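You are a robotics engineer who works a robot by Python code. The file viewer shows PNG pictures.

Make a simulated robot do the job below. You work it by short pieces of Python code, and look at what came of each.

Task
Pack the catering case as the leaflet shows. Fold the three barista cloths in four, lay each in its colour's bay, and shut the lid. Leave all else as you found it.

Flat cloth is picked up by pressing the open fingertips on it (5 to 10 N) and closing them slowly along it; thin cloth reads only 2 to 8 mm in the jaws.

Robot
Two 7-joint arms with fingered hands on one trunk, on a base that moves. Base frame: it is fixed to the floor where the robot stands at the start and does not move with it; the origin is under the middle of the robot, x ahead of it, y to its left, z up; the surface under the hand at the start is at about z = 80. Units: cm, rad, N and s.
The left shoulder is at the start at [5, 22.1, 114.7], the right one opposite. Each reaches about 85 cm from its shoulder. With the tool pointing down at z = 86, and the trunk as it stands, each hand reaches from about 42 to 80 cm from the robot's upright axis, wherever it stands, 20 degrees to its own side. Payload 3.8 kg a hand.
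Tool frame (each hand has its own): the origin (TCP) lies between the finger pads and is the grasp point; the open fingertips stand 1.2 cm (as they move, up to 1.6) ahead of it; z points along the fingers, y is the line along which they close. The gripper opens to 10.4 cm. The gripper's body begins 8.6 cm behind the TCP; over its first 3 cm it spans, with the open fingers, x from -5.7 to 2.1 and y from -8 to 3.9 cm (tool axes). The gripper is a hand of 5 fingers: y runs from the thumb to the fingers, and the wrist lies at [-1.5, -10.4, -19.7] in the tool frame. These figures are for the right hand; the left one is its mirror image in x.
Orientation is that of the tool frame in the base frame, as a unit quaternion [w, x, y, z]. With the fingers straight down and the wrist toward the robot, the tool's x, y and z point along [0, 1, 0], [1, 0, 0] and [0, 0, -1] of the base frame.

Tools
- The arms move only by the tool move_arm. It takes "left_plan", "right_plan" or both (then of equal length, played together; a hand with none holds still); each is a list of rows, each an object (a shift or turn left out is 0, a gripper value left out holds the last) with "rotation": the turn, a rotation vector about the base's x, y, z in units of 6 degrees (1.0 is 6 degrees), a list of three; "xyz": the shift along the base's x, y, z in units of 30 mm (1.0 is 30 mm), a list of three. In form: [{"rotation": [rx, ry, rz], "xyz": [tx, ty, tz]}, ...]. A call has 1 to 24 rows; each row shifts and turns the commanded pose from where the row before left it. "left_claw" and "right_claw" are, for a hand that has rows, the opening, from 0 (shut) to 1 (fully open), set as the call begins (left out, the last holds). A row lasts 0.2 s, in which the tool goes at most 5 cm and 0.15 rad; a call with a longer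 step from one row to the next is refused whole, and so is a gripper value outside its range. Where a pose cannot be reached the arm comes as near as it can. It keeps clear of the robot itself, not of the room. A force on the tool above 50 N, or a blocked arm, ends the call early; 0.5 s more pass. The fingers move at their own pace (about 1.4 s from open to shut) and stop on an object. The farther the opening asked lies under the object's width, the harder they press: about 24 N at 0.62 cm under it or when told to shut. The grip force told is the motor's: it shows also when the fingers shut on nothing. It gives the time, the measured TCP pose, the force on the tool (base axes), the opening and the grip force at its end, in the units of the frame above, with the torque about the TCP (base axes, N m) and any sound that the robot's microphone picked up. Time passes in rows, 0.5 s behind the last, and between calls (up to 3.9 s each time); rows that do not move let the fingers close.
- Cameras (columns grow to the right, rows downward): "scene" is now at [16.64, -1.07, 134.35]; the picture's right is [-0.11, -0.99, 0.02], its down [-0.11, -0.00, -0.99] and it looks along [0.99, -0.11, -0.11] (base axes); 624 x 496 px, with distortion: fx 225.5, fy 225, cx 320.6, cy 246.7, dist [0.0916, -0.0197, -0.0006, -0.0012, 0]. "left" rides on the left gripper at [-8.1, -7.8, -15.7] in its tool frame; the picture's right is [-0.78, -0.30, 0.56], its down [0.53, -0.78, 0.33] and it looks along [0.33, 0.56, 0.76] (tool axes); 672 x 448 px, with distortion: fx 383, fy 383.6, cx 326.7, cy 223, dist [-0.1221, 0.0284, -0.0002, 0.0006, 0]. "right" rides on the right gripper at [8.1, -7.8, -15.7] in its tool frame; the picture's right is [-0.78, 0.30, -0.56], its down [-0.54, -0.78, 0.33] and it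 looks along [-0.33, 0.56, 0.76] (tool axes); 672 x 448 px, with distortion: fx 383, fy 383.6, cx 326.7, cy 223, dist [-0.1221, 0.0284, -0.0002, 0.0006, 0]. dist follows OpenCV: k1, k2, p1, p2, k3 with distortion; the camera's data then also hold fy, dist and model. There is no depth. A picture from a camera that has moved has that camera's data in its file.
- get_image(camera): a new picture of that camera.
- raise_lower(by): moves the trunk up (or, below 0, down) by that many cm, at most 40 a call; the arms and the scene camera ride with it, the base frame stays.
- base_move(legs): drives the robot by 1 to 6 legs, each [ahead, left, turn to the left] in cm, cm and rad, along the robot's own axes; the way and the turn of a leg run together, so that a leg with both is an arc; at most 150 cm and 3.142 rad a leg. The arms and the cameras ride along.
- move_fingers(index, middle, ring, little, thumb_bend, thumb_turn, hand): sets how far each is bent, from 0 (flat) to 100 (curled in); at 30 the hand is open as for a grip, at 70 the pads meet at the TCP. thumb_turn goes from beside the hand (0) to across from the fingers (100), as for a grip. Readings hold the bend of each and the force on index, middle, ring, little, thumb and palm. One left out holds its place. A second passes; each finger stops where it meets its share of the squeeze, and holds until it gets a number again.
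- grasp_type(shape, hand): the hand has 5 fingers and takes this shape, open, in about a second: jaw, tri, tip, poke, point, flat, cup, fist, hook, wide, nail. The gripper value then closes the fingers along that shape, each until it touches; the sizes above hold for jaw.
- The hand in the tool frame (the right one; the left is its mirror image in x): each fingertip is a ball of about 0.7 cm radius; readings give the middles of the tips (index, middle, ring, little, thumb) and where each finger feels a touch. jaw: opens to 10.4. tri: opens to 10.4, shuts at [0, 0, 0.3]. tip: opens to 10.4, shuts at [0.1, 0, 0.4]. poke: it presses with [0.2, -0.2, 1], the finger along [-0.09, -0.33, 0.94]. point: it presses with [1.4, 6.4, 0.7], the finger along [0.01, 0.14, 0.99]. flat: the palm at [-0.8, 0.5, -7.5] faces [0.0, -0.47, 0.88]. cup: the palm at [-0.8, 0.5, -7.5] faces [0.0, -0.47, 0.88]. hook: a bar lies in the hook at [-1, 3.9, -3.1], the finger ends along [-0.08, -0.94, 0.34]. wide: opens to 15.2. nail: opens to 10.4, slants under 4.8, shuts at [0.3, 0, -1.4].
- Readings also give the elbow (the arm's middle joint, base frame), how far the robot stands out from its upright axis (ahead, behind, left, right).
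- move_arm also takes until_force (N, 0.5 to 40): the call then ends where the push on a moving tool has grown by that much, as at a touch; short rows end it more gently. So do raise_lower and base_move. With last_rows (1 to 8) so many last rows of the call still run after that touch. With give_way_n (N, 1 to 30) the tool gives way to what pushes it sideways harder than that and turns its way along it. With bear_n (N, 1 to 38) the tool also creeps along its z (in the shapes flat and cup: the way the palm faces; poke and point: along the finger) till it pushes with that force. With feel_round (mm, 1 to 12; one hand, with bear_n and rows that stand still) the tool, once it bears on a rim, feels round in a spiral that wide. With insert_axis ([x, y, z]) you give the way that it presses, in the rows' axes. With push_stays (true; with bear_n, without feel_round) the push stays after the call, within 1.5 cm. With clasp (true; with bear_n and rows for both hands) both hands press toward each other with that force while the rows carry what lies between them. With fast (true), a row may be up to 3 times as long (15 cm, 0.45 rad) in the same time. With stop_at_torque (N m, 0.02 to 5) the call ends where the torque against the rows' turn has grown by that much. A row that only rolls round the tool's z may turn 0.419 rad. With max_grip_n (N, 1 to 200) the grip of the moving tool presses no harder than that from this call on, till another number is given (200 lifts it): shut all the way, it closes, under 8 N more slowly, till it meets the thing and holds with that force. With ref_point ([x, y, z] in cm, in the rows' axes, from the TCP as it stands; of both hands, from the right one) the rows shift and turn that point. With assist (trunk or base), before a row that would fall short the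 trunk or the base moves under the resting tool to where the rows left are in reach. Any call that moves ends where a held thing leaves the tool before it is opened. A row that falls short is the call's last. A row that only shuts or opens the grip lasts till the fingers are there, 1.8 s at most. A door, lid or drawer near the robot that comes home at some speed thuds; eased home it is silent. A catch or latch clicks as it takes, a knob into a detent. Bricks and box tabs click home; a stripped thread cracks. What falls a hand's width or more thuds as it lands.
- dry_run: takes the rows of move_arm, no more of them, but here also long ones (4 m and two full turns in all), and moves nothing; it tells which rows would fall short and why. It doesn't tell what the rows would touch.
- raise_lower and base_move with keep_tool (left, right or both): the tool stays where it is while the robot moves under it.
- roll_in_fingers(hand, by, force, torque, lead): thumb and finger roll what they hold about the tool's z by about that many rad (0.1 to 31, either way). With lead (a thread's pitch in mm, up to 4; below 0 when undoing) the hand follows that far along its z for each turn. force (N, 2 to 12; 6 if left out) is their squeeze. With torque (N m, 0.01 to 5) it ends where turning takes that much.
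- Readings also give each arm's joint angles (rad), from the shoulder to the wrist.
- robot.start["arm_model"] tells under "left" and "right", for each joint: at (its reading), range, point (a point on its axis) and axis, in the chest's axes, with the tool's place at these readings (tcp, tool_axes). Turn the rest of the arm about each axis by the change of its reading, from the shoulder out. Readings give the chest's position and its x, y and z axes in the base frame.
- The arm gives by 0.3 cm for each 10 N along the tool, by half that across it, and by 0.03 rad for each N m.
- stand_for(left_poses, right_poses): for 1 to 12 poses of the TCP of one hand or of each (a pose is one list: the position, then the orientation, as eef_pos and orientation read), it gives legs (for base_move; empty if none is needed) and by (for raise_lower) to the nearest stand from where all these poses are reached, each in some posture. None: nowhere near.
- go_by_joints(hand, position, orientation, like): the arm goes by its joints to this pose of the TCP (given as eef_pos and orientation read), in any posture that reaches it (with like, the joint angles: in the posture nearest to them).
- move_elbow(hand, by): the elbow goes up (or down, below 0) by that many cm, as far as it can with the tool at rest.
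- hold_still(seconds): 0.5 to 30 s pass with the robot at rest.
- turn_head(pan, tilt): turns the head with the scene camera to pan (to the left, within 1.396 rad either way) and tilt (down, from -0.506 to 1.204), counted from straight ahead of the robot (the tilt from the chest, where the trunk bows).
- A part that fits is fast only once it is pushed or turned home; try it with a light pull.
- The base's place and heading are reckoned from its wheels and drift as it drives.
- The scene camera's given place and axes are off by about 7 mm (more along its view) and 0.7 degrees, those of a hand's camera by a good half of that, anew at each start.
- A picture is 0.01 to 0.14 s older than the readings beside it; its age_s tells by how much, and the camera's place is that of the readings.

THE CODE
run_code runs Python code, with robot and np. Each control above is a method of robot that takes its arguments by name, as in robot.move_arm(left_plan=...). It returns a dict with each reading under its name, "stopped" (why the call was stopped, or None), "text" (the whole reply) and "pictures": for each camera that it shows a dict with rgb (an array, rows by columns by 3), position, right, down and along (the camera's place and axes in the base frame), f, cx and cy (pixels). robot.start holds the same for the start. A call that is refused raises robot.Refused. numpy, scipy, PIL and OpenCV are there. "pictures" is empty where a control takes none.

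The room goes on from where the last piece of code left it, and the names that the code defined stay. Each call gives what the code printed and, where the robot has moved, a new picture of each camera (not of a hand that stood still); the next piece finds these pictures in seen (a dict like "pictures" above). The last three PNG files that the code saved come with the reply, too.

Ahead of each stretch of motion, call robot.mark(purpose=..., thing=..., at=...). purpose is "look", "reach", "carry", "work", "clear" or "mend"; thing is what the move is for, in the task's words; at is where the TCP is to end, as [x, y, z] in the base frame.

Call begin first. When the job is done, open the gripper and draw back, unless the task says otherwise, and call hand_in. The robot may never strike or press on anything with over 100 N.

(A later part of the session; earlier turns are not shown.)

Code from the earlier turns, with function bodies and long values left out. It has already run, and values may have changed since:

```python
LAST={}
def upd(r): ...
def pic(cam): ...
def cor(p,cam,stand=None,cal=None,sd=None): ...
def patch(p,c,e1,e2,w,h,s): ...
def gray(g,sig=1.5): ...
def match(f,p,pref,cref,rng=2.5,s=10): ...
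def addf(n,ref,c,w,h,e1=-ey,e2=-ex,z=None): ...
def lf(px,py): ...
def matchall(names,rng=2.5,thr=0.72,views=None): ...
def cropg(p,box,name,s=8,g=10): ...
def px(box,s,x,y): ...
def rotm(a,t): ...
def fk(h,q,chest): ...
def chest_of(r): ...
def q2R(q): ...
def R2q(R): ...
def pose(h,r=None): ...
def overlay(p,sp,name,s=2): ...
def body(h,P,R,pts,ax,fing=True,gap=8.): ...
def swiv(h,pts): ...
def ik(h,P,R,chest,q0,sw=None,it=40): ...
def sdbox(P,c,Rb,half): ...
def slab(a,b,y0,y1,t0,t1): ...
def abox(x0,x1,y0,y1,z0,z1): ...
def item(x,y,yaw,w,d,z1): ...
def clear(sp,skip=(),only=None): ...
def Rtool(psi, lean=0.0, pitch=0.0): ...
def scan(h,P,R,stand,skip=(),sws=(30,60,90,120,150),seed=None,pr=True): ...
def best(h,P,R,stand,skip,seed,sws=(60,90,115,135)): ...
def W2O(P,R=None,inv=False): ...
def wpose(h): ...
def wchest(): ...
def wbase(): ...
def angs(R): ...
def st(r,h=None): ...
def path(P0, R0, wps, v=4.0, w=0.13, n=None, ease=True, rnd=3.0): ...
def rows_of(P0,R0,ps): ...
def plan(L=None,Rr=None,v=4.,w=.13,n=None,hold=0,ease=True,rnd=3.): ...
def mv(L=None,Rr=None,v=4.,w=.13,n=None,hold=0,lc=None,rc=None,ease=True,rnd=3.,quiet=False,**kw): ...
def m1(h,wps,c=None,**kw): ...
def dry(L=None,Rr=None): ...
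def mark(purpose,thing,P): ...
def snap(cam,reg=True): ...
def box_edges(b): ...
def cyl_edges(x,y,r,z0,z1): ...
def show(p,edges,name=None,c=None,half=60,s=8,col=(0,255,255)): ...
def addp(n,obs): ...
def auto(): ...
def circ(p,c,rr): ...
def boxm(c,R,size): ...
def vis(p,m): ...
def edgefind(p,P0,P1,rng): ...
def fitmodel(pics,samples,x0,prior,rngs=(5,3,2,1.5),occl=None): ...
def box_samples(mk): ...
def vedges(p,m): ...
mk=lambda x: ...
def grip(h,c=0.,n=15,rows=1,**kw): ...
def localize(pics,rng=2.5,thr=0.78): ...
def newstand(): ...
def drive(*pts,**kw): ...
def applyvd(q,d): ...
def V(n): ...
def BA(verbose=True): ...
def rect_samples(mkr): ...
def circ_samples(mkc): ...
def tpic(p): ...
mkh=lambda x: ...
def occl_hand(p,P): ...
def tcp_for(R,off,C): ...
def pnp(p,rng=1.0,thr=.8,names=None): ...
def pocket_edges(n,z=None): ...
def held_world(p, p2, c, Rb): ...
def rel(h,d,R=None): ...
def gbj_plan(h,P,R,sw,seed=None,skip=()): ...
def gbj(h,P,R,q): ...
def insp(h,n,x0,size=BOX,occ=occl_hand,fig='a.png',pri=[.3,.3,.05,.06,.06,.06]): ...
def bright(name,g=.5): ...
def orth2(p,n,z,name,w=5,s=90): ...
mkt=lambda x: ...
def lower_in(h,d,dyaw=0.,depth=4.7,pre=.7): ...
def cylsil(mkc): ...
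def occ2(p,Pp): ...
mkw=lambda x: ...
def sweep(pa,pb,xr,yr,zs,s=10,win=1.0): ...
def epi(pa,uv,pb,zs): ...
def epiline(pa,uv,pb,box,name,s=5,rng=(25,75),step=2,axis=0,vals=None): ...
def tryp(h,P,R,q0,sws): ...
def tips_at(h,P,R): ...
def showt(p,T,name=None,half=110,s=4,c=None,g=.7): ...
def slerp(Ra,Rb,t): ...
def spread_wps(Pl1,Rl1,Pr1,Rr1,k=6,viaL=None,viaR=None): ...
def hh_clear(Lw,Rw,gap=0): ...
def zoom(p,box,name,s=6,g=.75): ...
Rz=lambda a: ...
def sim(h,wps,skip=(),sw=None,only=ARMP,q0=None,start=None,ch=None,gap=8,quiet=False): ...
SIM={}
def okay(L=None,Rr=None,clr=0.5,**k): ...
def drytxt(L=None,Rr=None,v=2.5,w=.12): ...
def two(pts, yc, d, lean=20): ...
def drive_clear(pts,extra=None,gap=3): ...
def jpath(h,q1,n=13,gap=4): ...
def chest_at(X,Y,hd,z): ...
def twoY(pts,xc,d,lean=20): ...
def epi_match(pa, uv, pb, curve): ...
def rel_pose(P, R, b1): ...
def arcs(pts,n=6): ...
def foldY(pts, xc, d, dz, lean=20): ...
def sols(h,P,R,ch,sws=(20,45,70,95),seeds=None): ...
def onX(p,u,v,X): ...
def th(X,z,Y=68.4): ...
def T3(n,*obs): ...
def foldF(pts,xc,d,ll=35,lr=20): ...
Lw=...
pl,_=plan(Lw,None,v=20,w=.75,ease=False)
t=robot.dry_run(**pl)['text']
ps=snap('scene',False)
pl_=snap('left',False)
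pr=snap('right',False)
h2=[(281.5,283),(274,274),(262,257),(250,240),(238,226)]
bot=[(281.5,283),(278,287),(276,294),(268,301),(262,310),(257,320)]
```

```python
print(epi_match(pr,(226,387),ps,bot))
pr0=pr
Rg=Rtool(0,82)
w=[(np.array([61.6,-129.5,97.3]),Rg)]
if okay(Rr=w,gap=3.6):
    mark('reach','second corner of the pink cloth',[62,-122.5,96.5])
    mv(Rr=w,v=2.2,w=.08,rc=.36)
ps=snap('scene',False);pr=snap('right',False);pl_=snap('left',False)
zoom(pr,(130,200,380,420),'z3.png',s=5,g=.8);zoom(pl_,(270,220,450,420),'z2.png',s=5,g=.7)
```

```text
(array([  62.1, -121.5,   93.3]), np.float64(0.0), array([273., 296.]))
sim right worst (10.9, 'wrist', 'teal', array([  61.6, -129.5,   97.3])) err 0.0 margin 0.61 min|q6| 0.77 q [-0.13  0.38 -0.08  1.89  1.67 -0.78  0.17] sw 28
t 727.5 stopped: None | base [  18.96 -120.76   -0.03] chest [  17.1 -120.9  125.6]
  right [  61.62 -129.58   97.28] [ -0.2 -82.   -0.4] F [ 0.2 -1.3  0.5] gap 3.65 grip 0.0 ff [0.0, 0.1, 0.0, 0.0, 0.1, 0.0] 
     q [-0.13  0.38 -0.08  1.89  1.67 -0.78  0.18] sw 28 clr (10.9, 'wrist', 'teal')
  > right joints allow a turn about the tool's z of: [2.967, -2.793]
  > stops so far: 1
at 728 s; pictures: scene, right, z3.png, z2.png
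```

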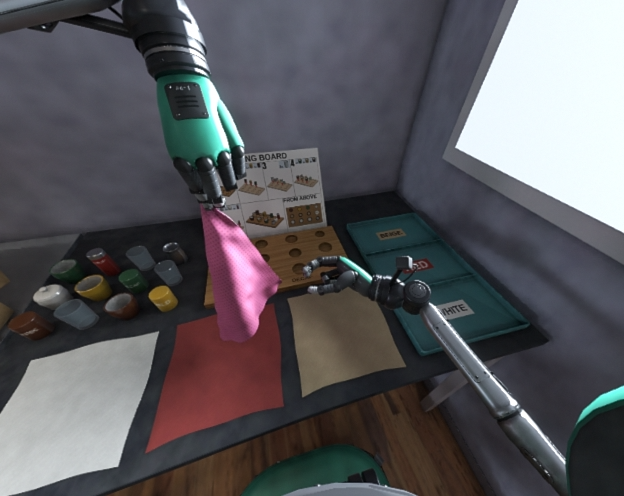

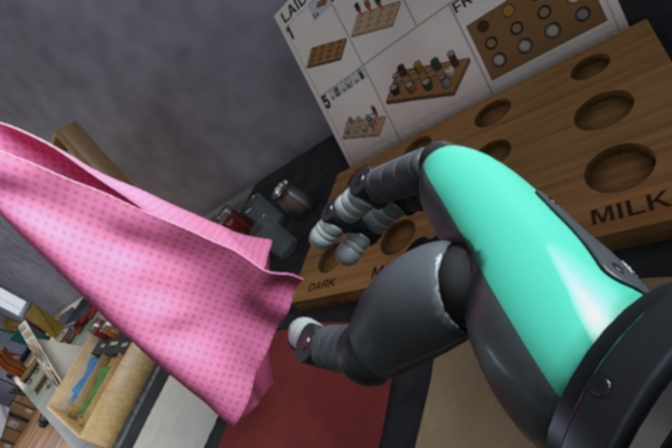

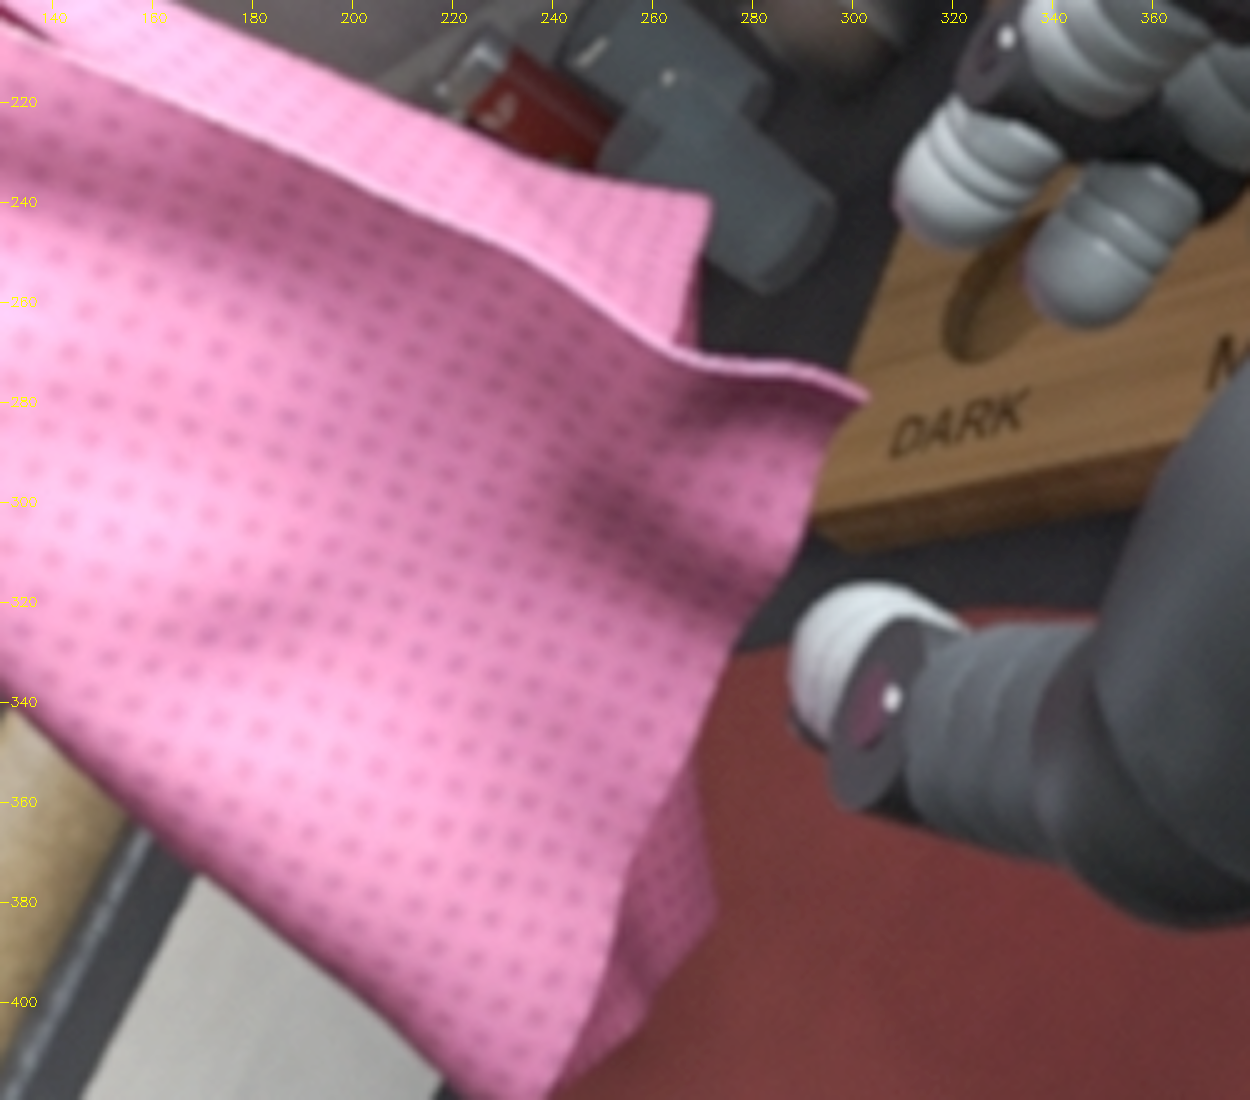

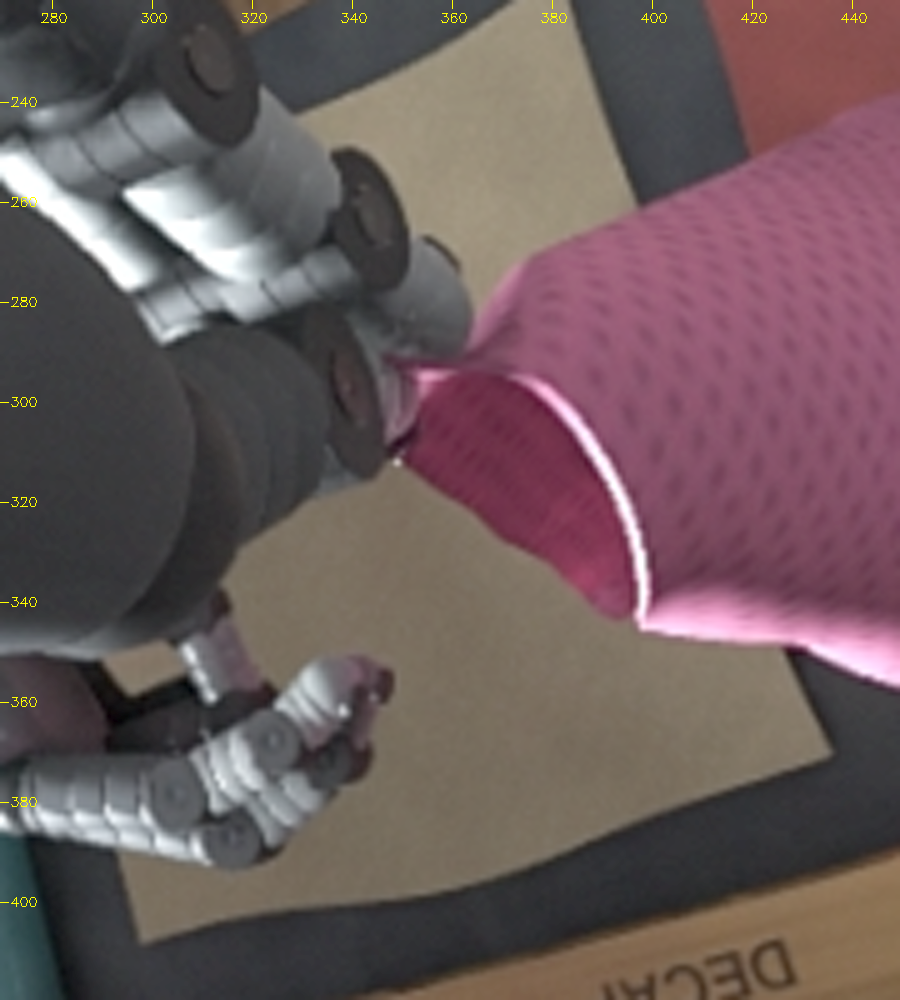

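```python
T3('tip r+r0',(pr,303,279),(pr0,226,387))
zoom(ps,(245,255,330,320),'z1.png',s=12,g=.7)
C2=T3('tip r+s',(pr,303,279),(ps,281.5,283))
bot=[(281.5,283),(278,287),(276,294),(268,301),(262,310),(257,320)]
print(epi_match(pr,(303,279),ps,bot))
for uv in[(288,311),(270,340),(257,368)]: print('bottom',uv,epi_match(pr,uv,ps,bot))
h2=[(281.5,283),(274,274),(262,257),(250,240),(238,226)]
for uv in[(285,273),(265,270),(232,250),(180,227)]: print('hem2',uv,epi_match(pr,uv,ps,h2))
```

```text
tip r+r0 [  58.9 -133.9  101.3] [[-3.8, -0.9], [3.1, 0.6]]
tip r+s [  64.5 -123.8   94.8] [[0.4, 2.8], [-0.1, -0.8]]
(array([  64.5, -123.8,   94.8]), np.float64(4.1), array([282., 283.]))
bottom (288, 311) (array([  62.7, -122.5,   94.4]), np.float64(0.1), array([277., 291.]))
bottom (270, 340) (array([  61. , -120.2,   93.5]), np.float64(0.3), array([268., 301.]))
bottom (257, 368) (array([  59.2, -118.4,   92.6]), np.float64(0.3), array([261., 312.]))
hem2 (285, 273) (array([  64.5, -123.3,   96.1]), np.float64(0.0), array([278., 279.]))
hem2 (265, 270) (array([  63.9, -123.1,   97.5]), np.float64(0.2), array([277., 278.]))
hem2 (232, 250) (array([  64.1, -122.3,   99.8]), np.float64(0.8), array([272., 271.]))
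hem2 (180, 227) (array([  63.8, -121.4,  103.3]), np.float64(0.4), array([266., 262.]))
at 728 s; pictures: z1.png
```

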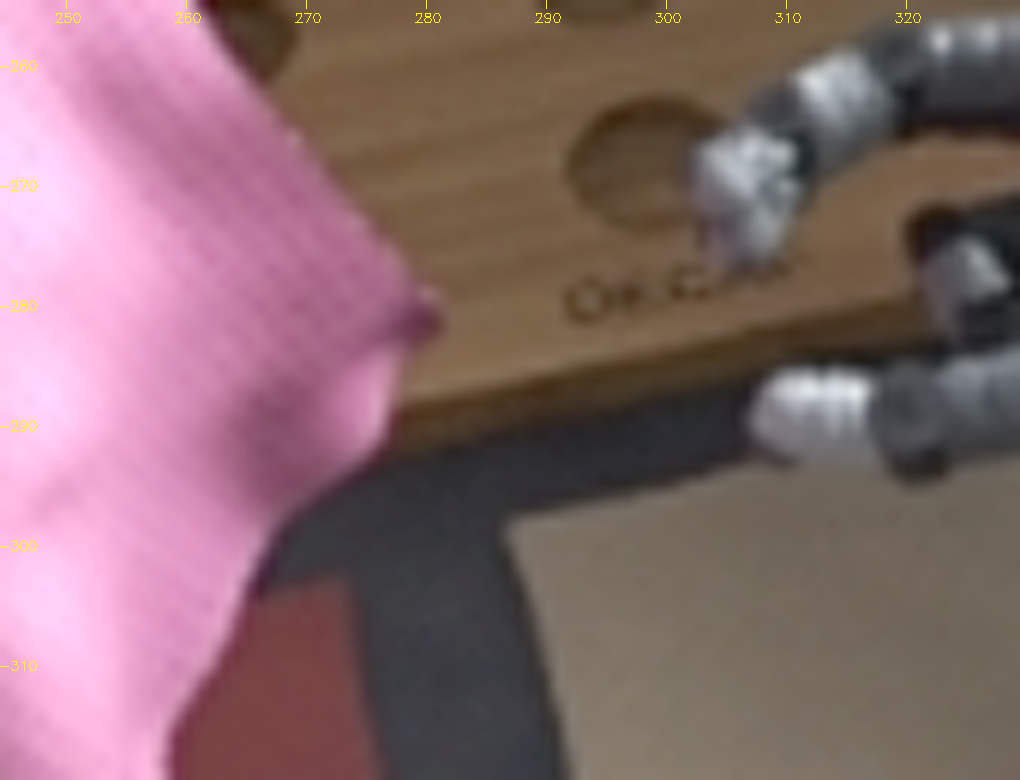

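```python
pa=snap('right',False);sa=snap('scene',False)
upd(robot.hold_still(seconds=0.6))
pb=snap('right',False);sb=snap('scene',False)
zoom(pa,(200,220,380,380),'z1.png',s=5,g=.8);zoom(pb,(200,220,380,380),'z2.png',s=5,g=.8);zoom(sb,(245,255,330,320),'z3.png',s=12,g=.7)
```

```text
at 728 s; pictures: scene, z1.png, z2.png, z3.png
```

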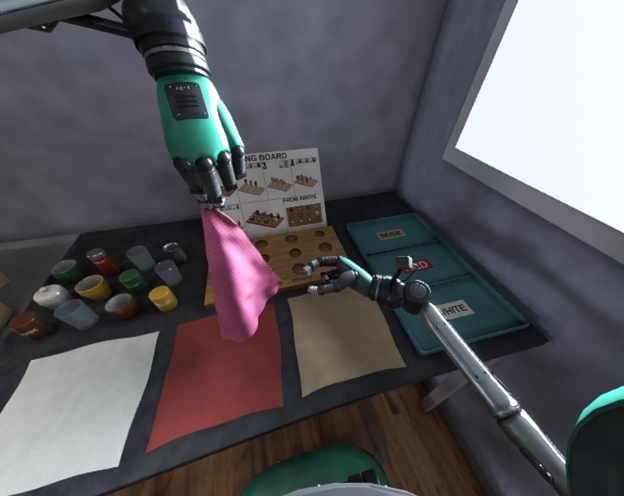

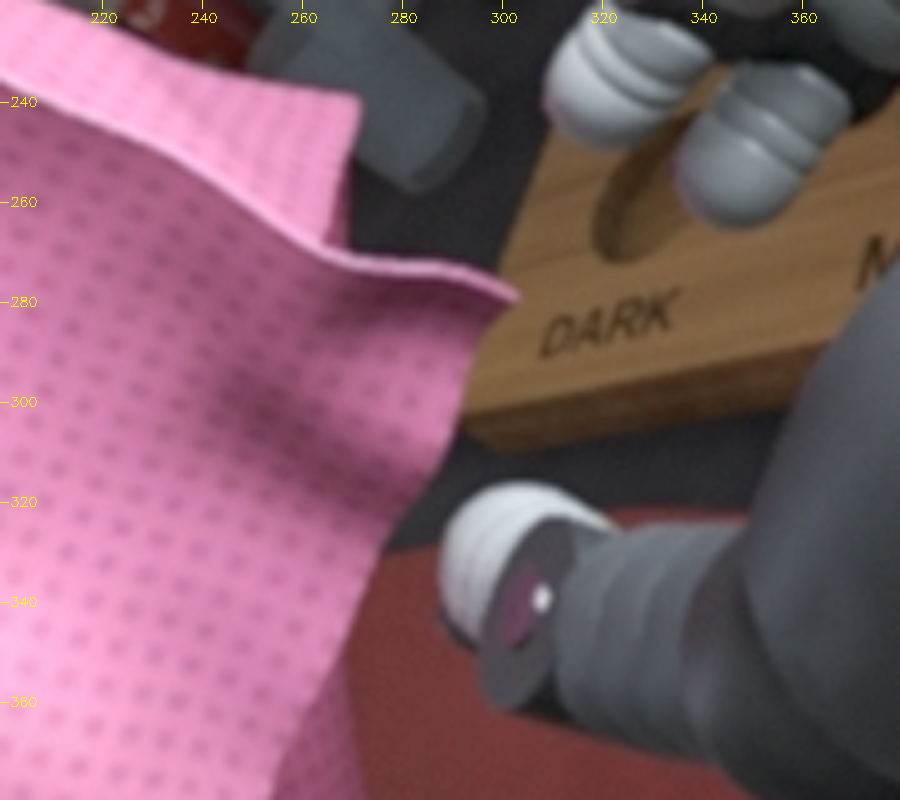

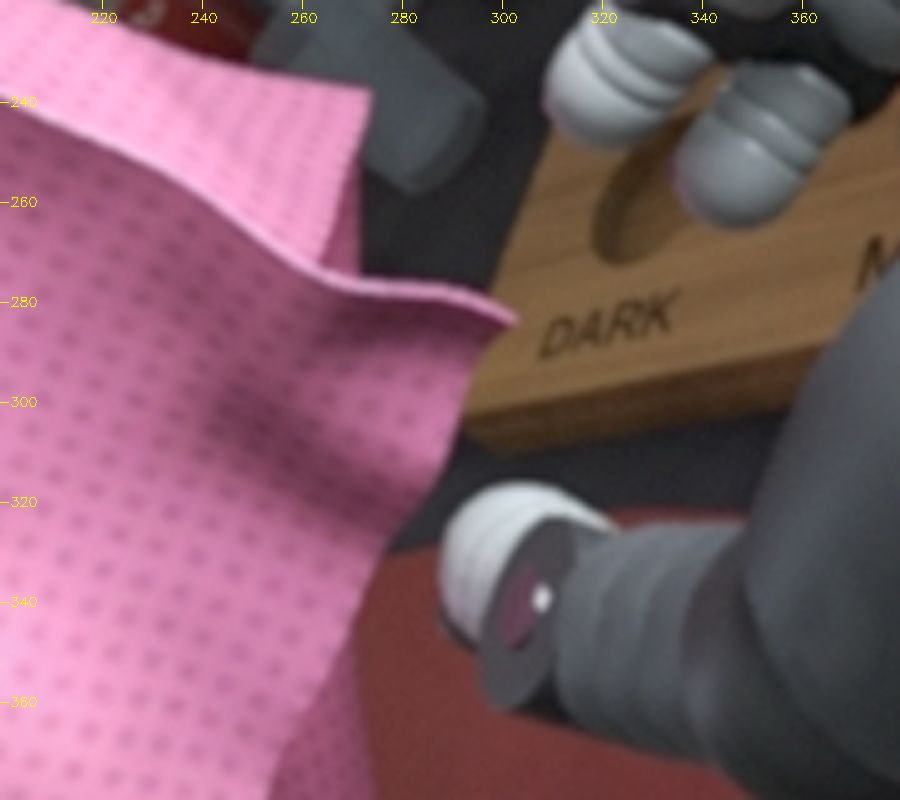

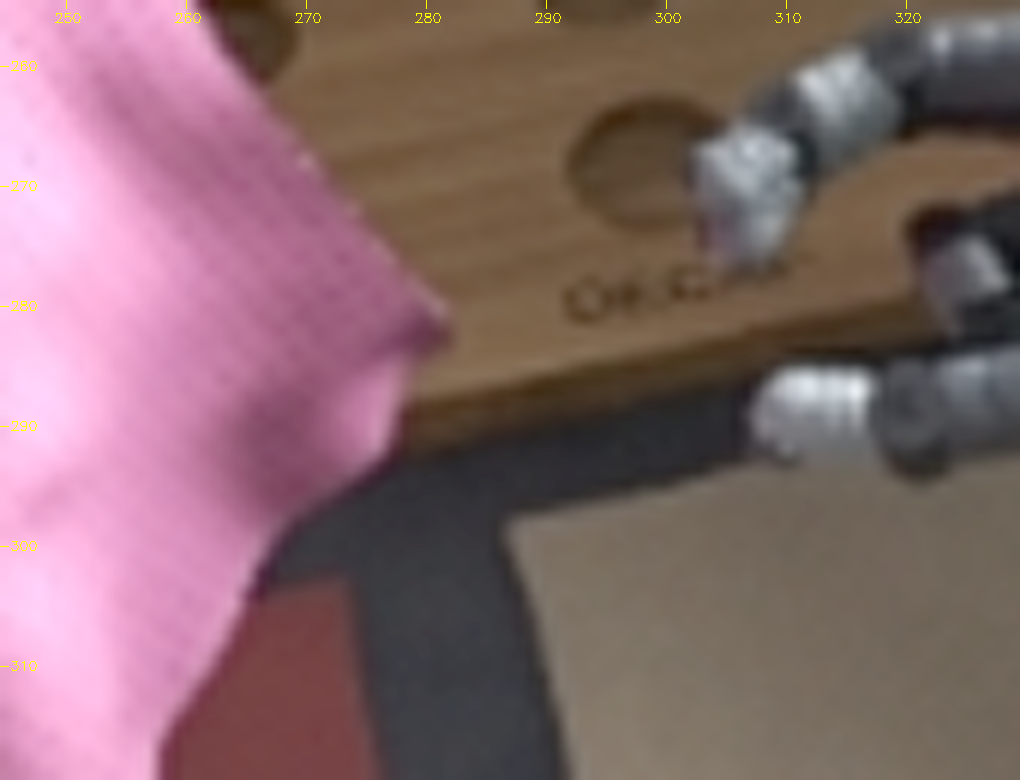

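```python
C2=T3('tip',(pb,303,283.5),(sb,282,282.5))
Rg=Rtool(24,84);Pg=C2+np.array([-1.0,.7,1.1])
w=[(Pg-Rg[:,2]*3.5,Rg),(Pg,Rg)]
if okay(Rr=w,gap=3.6):
    mv(Rr=w,v=1.5,w=.1)
ps=snap('scene',False);pr=snap('right',False);pl_=snap('left',False)
zoom(pr,(200,180,420,400),'z3.png',s=5,g=.8);zoom(ps,(245,250,330,320),'z1.png',s=12,g=.7);zoom(pl_,(300,260,480,420),'z2.png',s=6,g=.7)
```

```text
tip [  64.3 -124.    94.9] [[0.0, 0.1], [0.0, -0.0]]
sim right worst (8.2, 'hand', 'board', array([  64. , -124.9,   96.2])) err 0.0 margin 0.69 min|q6| 0.85 q [ 0.27  0.3  -0.28  1.45  1.82 -1.14 -0.  ] sw 24
t 730.5 stopped: None | base [  18.96 -120.76   -0.03] chest [  17.1 -120.9  125.6]
  right [  63.23 -123.1    95.97] [ 23.6 -84.3   0. ] F [ 0.2  0.  -0.7] gap 3.65 grip 0.1 ff [0.0, 0.0, 0.0, 0.1, 0.0, 0.0] 
     q [ 0.26  0.29 -0.27  1.45  1.81 -1.14  0.  ] sw 24 clr (8.2, 'hand', 'board')
  > right joints allow a turn about the tool's z of: [2.443, -1.222]
  > stops so far: 1
at 731 s; pictures: scene, right, z3.png, z1.png, z2.png
```

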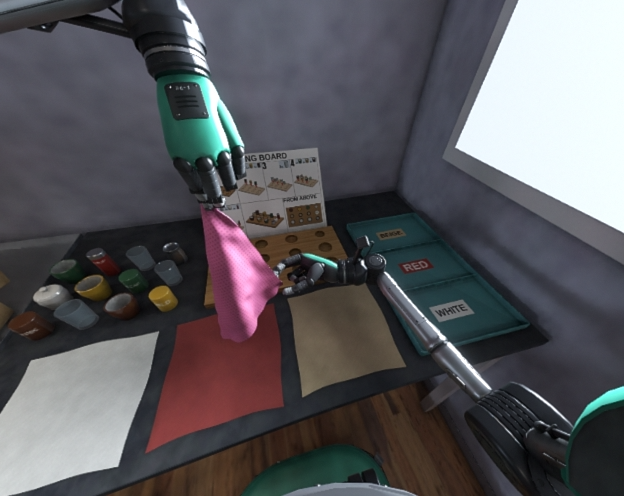

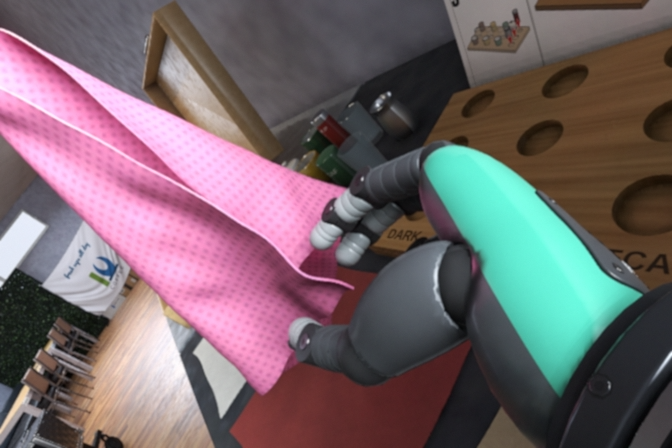

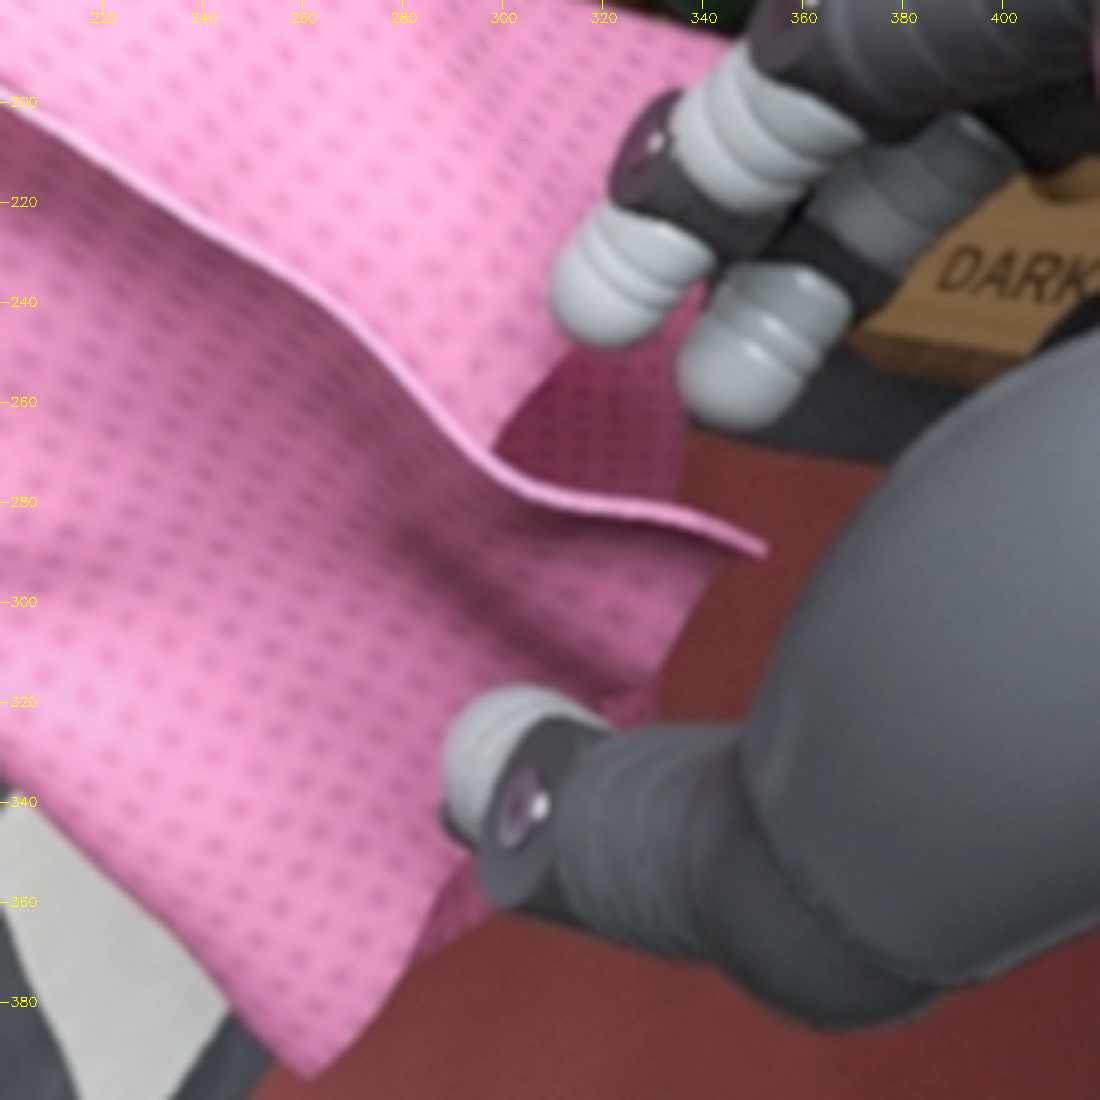

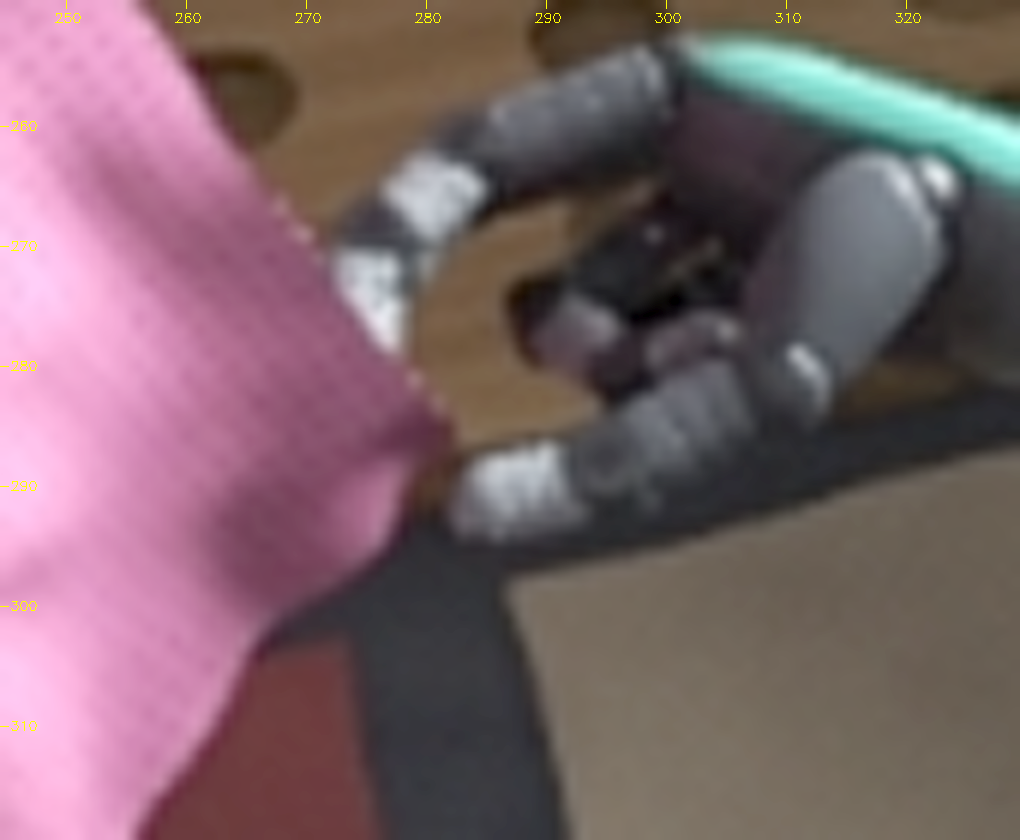

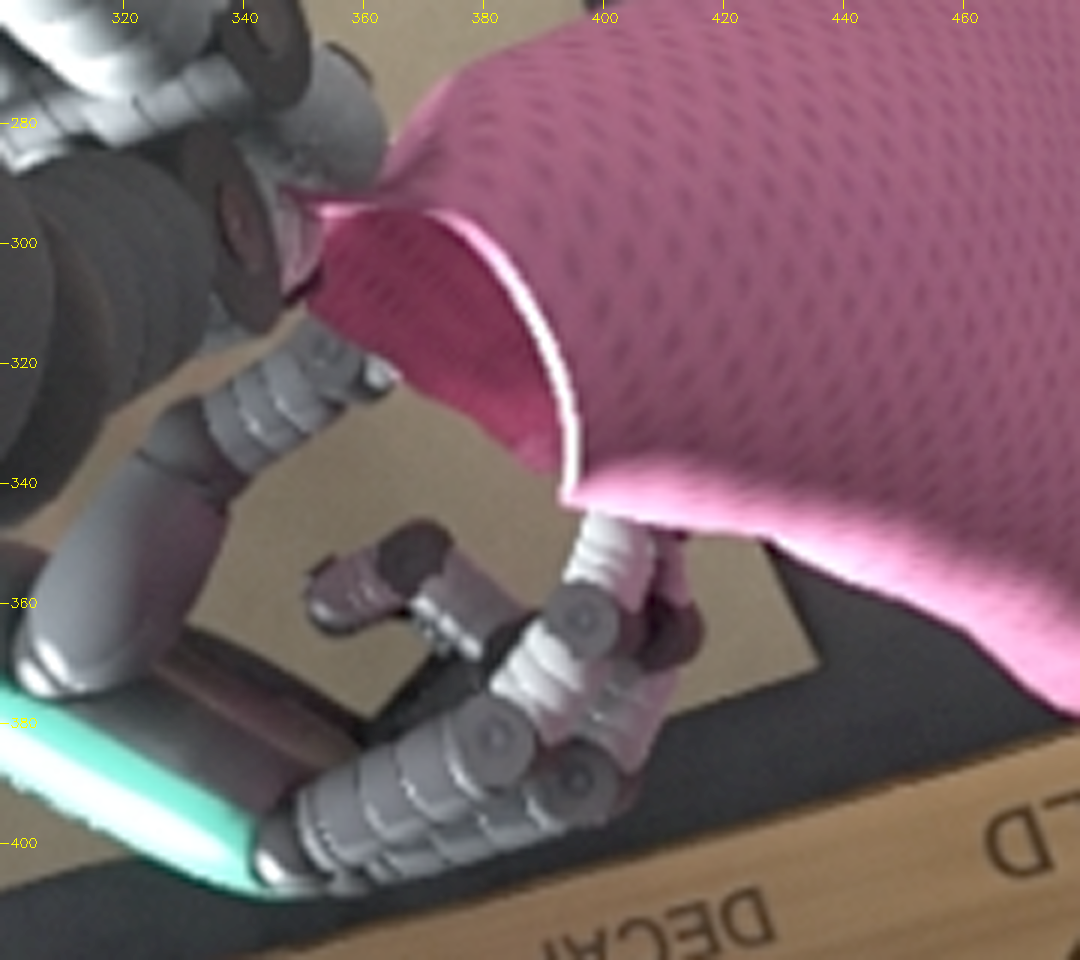

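```python
C2=T3('tip',(pr,353,289.5),(ps,282.5,285));P,R=wpose('right');t=R.T@(C2-P);print(t)
for uv in[(325,281),(303,276),(270,246)]:
    X=epi_match(pr,uv,ps,[(282.5,285),(279,281),(273,274),(262,258)]);print(X,R.T@(X[0]-P))
T3('tip 2 views',(pr,353,289.5),(pb,303,283.5))
```

```text
tip [  63.8 -123.9   94.8] [[0.3, 2.2], [-0.2, -0.4]]
[-1.31  0.19 -0.86]
(array([  63.5, -123.5,   96.2]), np.float64(0.1), array([280., 282.])) [ 0.18  0.08 -0.49]
(array([  63.1, -123.3,   97.3]), np.float64(0.6), array([279., 281.])) [ 1.31 -0.2  -0.26]
(array([  63.4, -122.5,   99.3]), np.float64(0.0), array([274., 275.])) [3.36 0.39 0.15]
tip 2 views [  63.7 -125.    95.6] [[-0.1, -0.0], [0.1, 0.0]]
at 731 s; pictures: none, as the robot has not moved
```

```python
mv(Rr=[(P+R[:,2]*.55+[0,0,.1],R)],n=1,ease=False,rc=.1,hold=1,quiet=True)
r=grip('right',0.,20,rows=2)
pr=snap('right',False);zoom(pr,(200,180,420,400),'z3.png',s=5,g=.8)
B2=(11,-110,50)
Lq,Rq=foldF([(-87,115.5)],52.2,22.5,35,15)
(Pl1,Rl1),(Pr1,Rr1)=rel_pose(*Lq[0],B2),rel_pose(*Rq[0],B2);print(Pl1,Pr1)
Lw,Rw=spread_wps(Pl1,Rl1,Pr1,Rr1,8)
print(okay(Lw,Rw,gap=0));hh_clear(Lw,Rw)
```

```text
t 733.8 stopped: None | base [  18.96 -120.76   -0.03] chest [  17.1 -120.9  125.6]
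  right [  63.07 -122.68   96.06] [ 23.9 -84.1   0.1] F [ 0.6 -0.1 -0.2] gap 0.01 grip 19.6 ff [0.0, 0.0, 0.0, 0.0, 0.0, 0.0] 
     q [ 0.26  0.29 -0.28  1.46  1.8  -1.14  0.  ] sw 24 clr (8.4, 'hand', 'board')
  > right joints allow a turn about the tool's z of: [2.443, -1.222]
  > stops so far: 1
  tips [[0.94, 0.19, 0.43], [-0.84, 0.57, 0.47], [-2.53, -0.65, -5.68], [-3.55, -0.83, -6.31], [-0.04, -0.65, 0.41]]
[  55.55 -130.09  115.5 ] [  69.46 -147.77  115.5 ]
sim left worst (37.8, 'elbow', 'bottles', array([  55.5, -130.1,  115.5])) err 0.0 margin 0.13 min|q6| 0.95 q [ 1.71  0.62 -1.47  1.93  2.15 -0.95 -1.47] sw 89
sim right worst (9.4, 'hand', 'board', array([  63.6, -124.3,   96.9])) err 0.03 margin 0.34 min|q6| 1.16 q [ 0.99  0.81 -0.35  1.55  1.46 -1.66 -0.15] sw 43
True
hand-hand (np.float64(17.7), 'fing', 'fing', 14) dist 22.0 24.5
at 736 s; pictures: scene, right, z3.png
```

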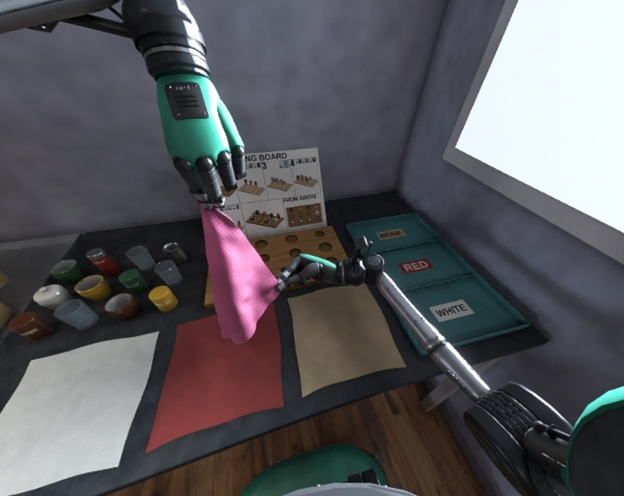

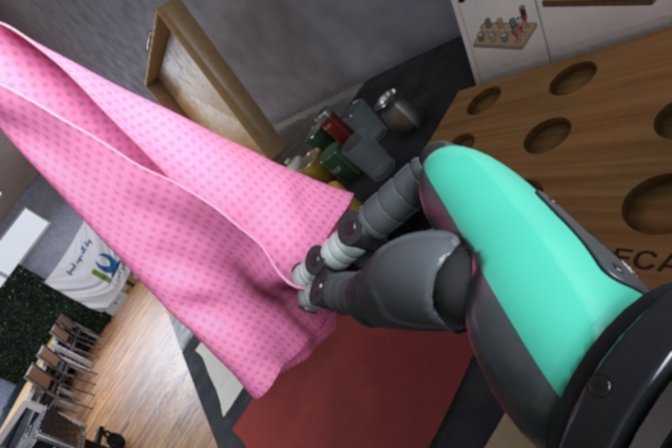

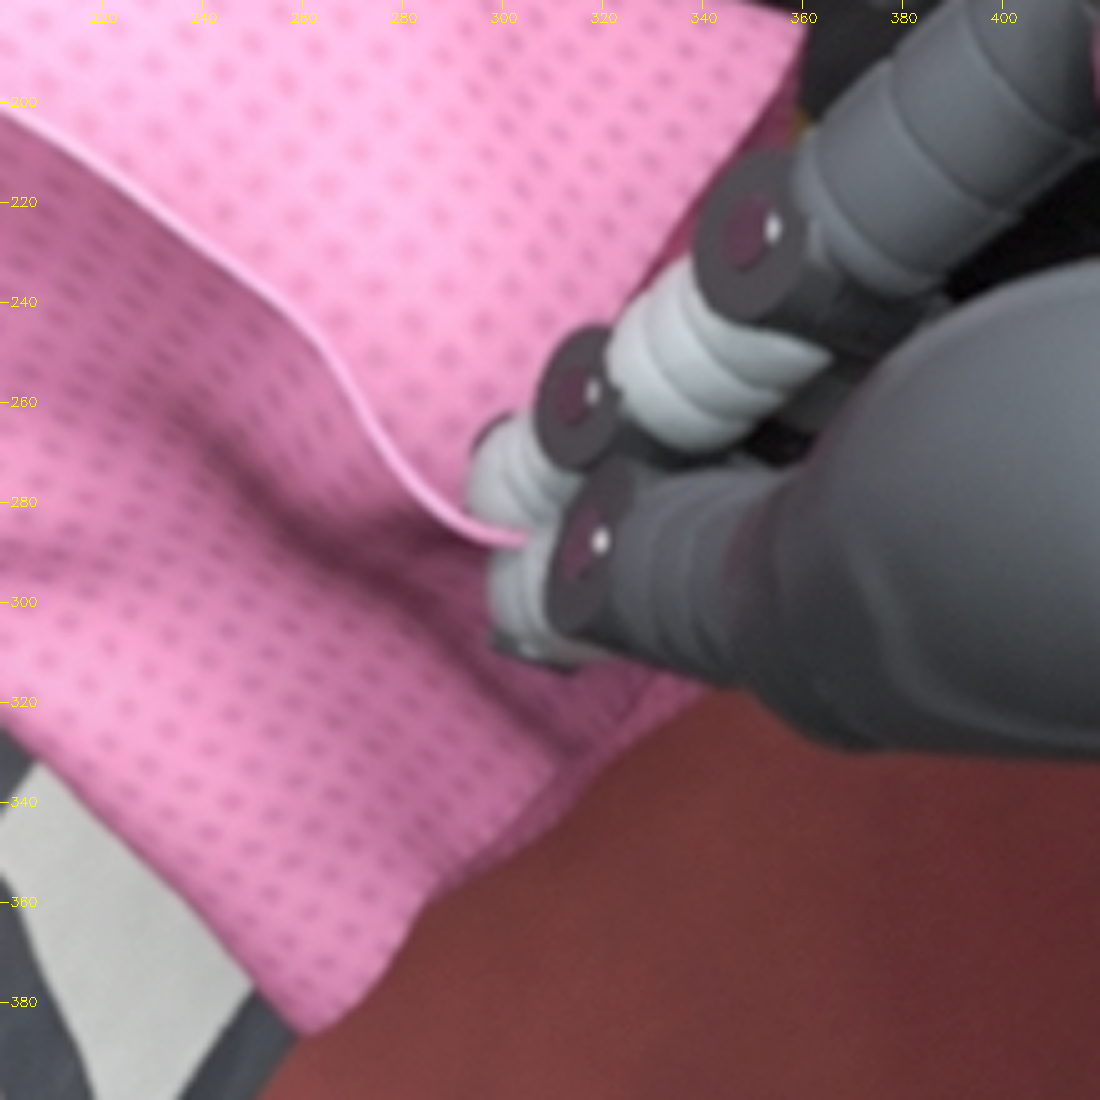

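```python
Lq,Rq=foldF([(-87,115.5)],52.2,23.6,35,15)
(Pl1,Rl1),(Pr1,Rr1)=rel_pose(*Lq[0],B2),rel_pose(*Rq[0],B2)
Lw,Rw=spread_wps(Pl1,Rl1,Pr1,Rr1,8)
if okay(Lw,Rw,gap=0):
    mark('work','spread the pink cloth',Pr1)
    mv(Lw,Rw,v=2.5,w=.10)
```

```text
sim left worst (38.0, 'elbow', 'bottles', array([  55.2, -129.7,  115.5])) err 0.0 margin 0.13 min|q6| 0.94 q [ 1.71  0.64 -1.47  1.95  2.15 -0.94 -1.47] sw 89
sim right worst (9.4, 'hand', 'board', array([  63.6, -124.4,   96.9])) err 0.0 margin 0.34 min|q6| 1.16 q [ 1.    0.81 -0.35  1.53  1.46 -1.67 -0.16] sw 43
t 739.2 stopped: None | base [  18.96 -120.76   -0.03] chest [  17.  -120.9  125.5]
  left [  55.24 -129.66  115.52] [-142.2  -35.    -0.2] F [-0.2 -0.  -0.8] gap 0.0 grip 20.3 ff [0.0, 0.0, 0.1, 0.0, 0.0, 0.0] 
     q [ 1.71  0.64 -1.46  1.94  2.15 -0.96 -1.47] sw 89 clr (37.8, 'elbow', 'bottles')
  right [  69.75 -148.29  115.57] [ 38.3 -15.    0.1] F [18.4 17.1  3.7] gap 0.01 grip 20.2 ff [0.0, 0.0, 0.0, 0.1, 0.0, 0.0] 
     q [ 1.    0.8  -0.34  1.53  1.46 -1.68 -0.16] sw 43 clr (13.7, 'elbow', 'wallR')
  > left joints allow a turn about the tool's z of: [2.443, -0.698]
  > right joints allow a turn about the tool's z of: [2.793, -1.047]
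  > stops so far: 1
at 739 s; pictures: scene, right, left
```

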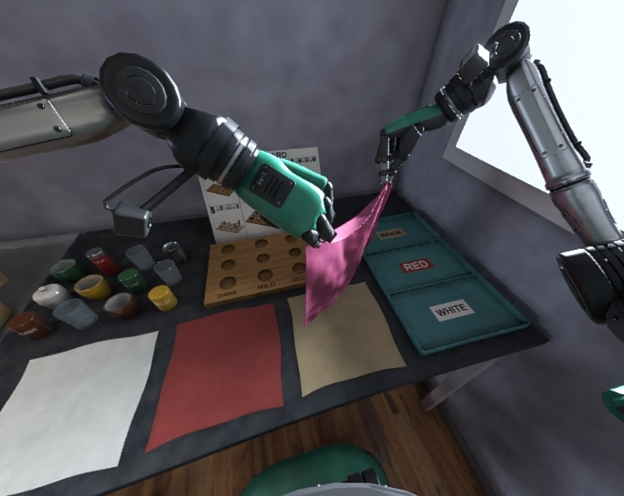

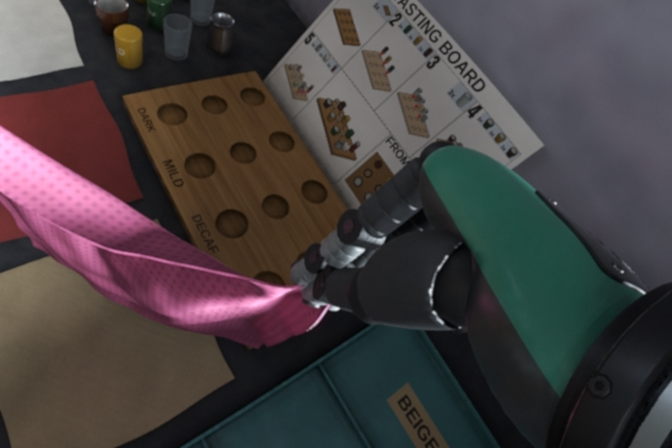

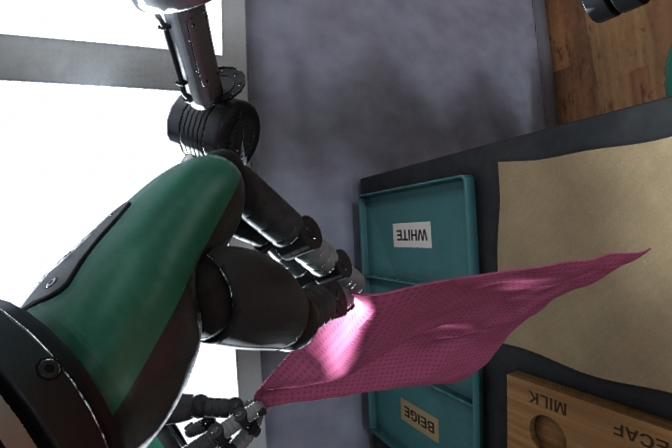

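```python
r=st(upd(robot.hold_still(seconds=0.6)));print(LAST['right_mean force'],LAST['left_mean force'],LAST['right_fingertips'],LAST['left_fingertips'])
ps=snap('scene',False);pr=snap('right',False);pl_=snap('left',False)
zoom(ps,(280,165,420,335),'z1.png',s=6,g=.7);zoom(pl_,(230,230,672,440),'z2.png',s=3,g=.7);zoom(pr,(0,110,360,370),'z3.png',s=3,g=.8)
```

```text
t 742.3 stopped: None | base [  18.96 -120.76   -0.03] chest [  17.  -120.9  125.5]
  left [  55.24 -129.63  115.53] [-142.2  -35.    -0.2] F [ 0.5 -0.4  0.4] gap 0.0 grip 19.9 ff [0.0, 0.0, 0.1, 0.0, 0.0, 0.0] 
     q [ 1.71  0.64 -1.46  1.94  2.15 -0.96 -1.47] sw 89 clr (37.8, 'elbow', 'bottles')
  right [  69.72 -148.26  115.54] [ 38.3 -15.    0.2] F [-0.8 -0.3 -0.9] gap 0.01 grip 19.7 ff [0.0, 0.0, 0.0, 0.1, 0.1, 0.1] 
     q [ 1.    0.8  -0.34  1.53  1.46 -1.68 -0.16] sw 43 clr (13.8, 'elbow', 'wallR')
  > stops so far: 1
[0.09, -0.19, 0.15] [0.25, 0.0, -0.07] [[1.11, 0.05, 0.35], [-0.92, -0.12, 0.24], [-2.5, -0.37, -6.66], [-3.75, -0.52, -6.95], [0.15, -0.33, 0.41]] [[-0.79, 0.14, 0.34], [0.88, -0.12, 0.18], [2.55, -0.52, -6.65], [3.72, -0.54, -7.02], [-0.07, -0.23, 0.15]]
at 742 s; pictures: scene, z1.png, z2.png, z3.png
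```

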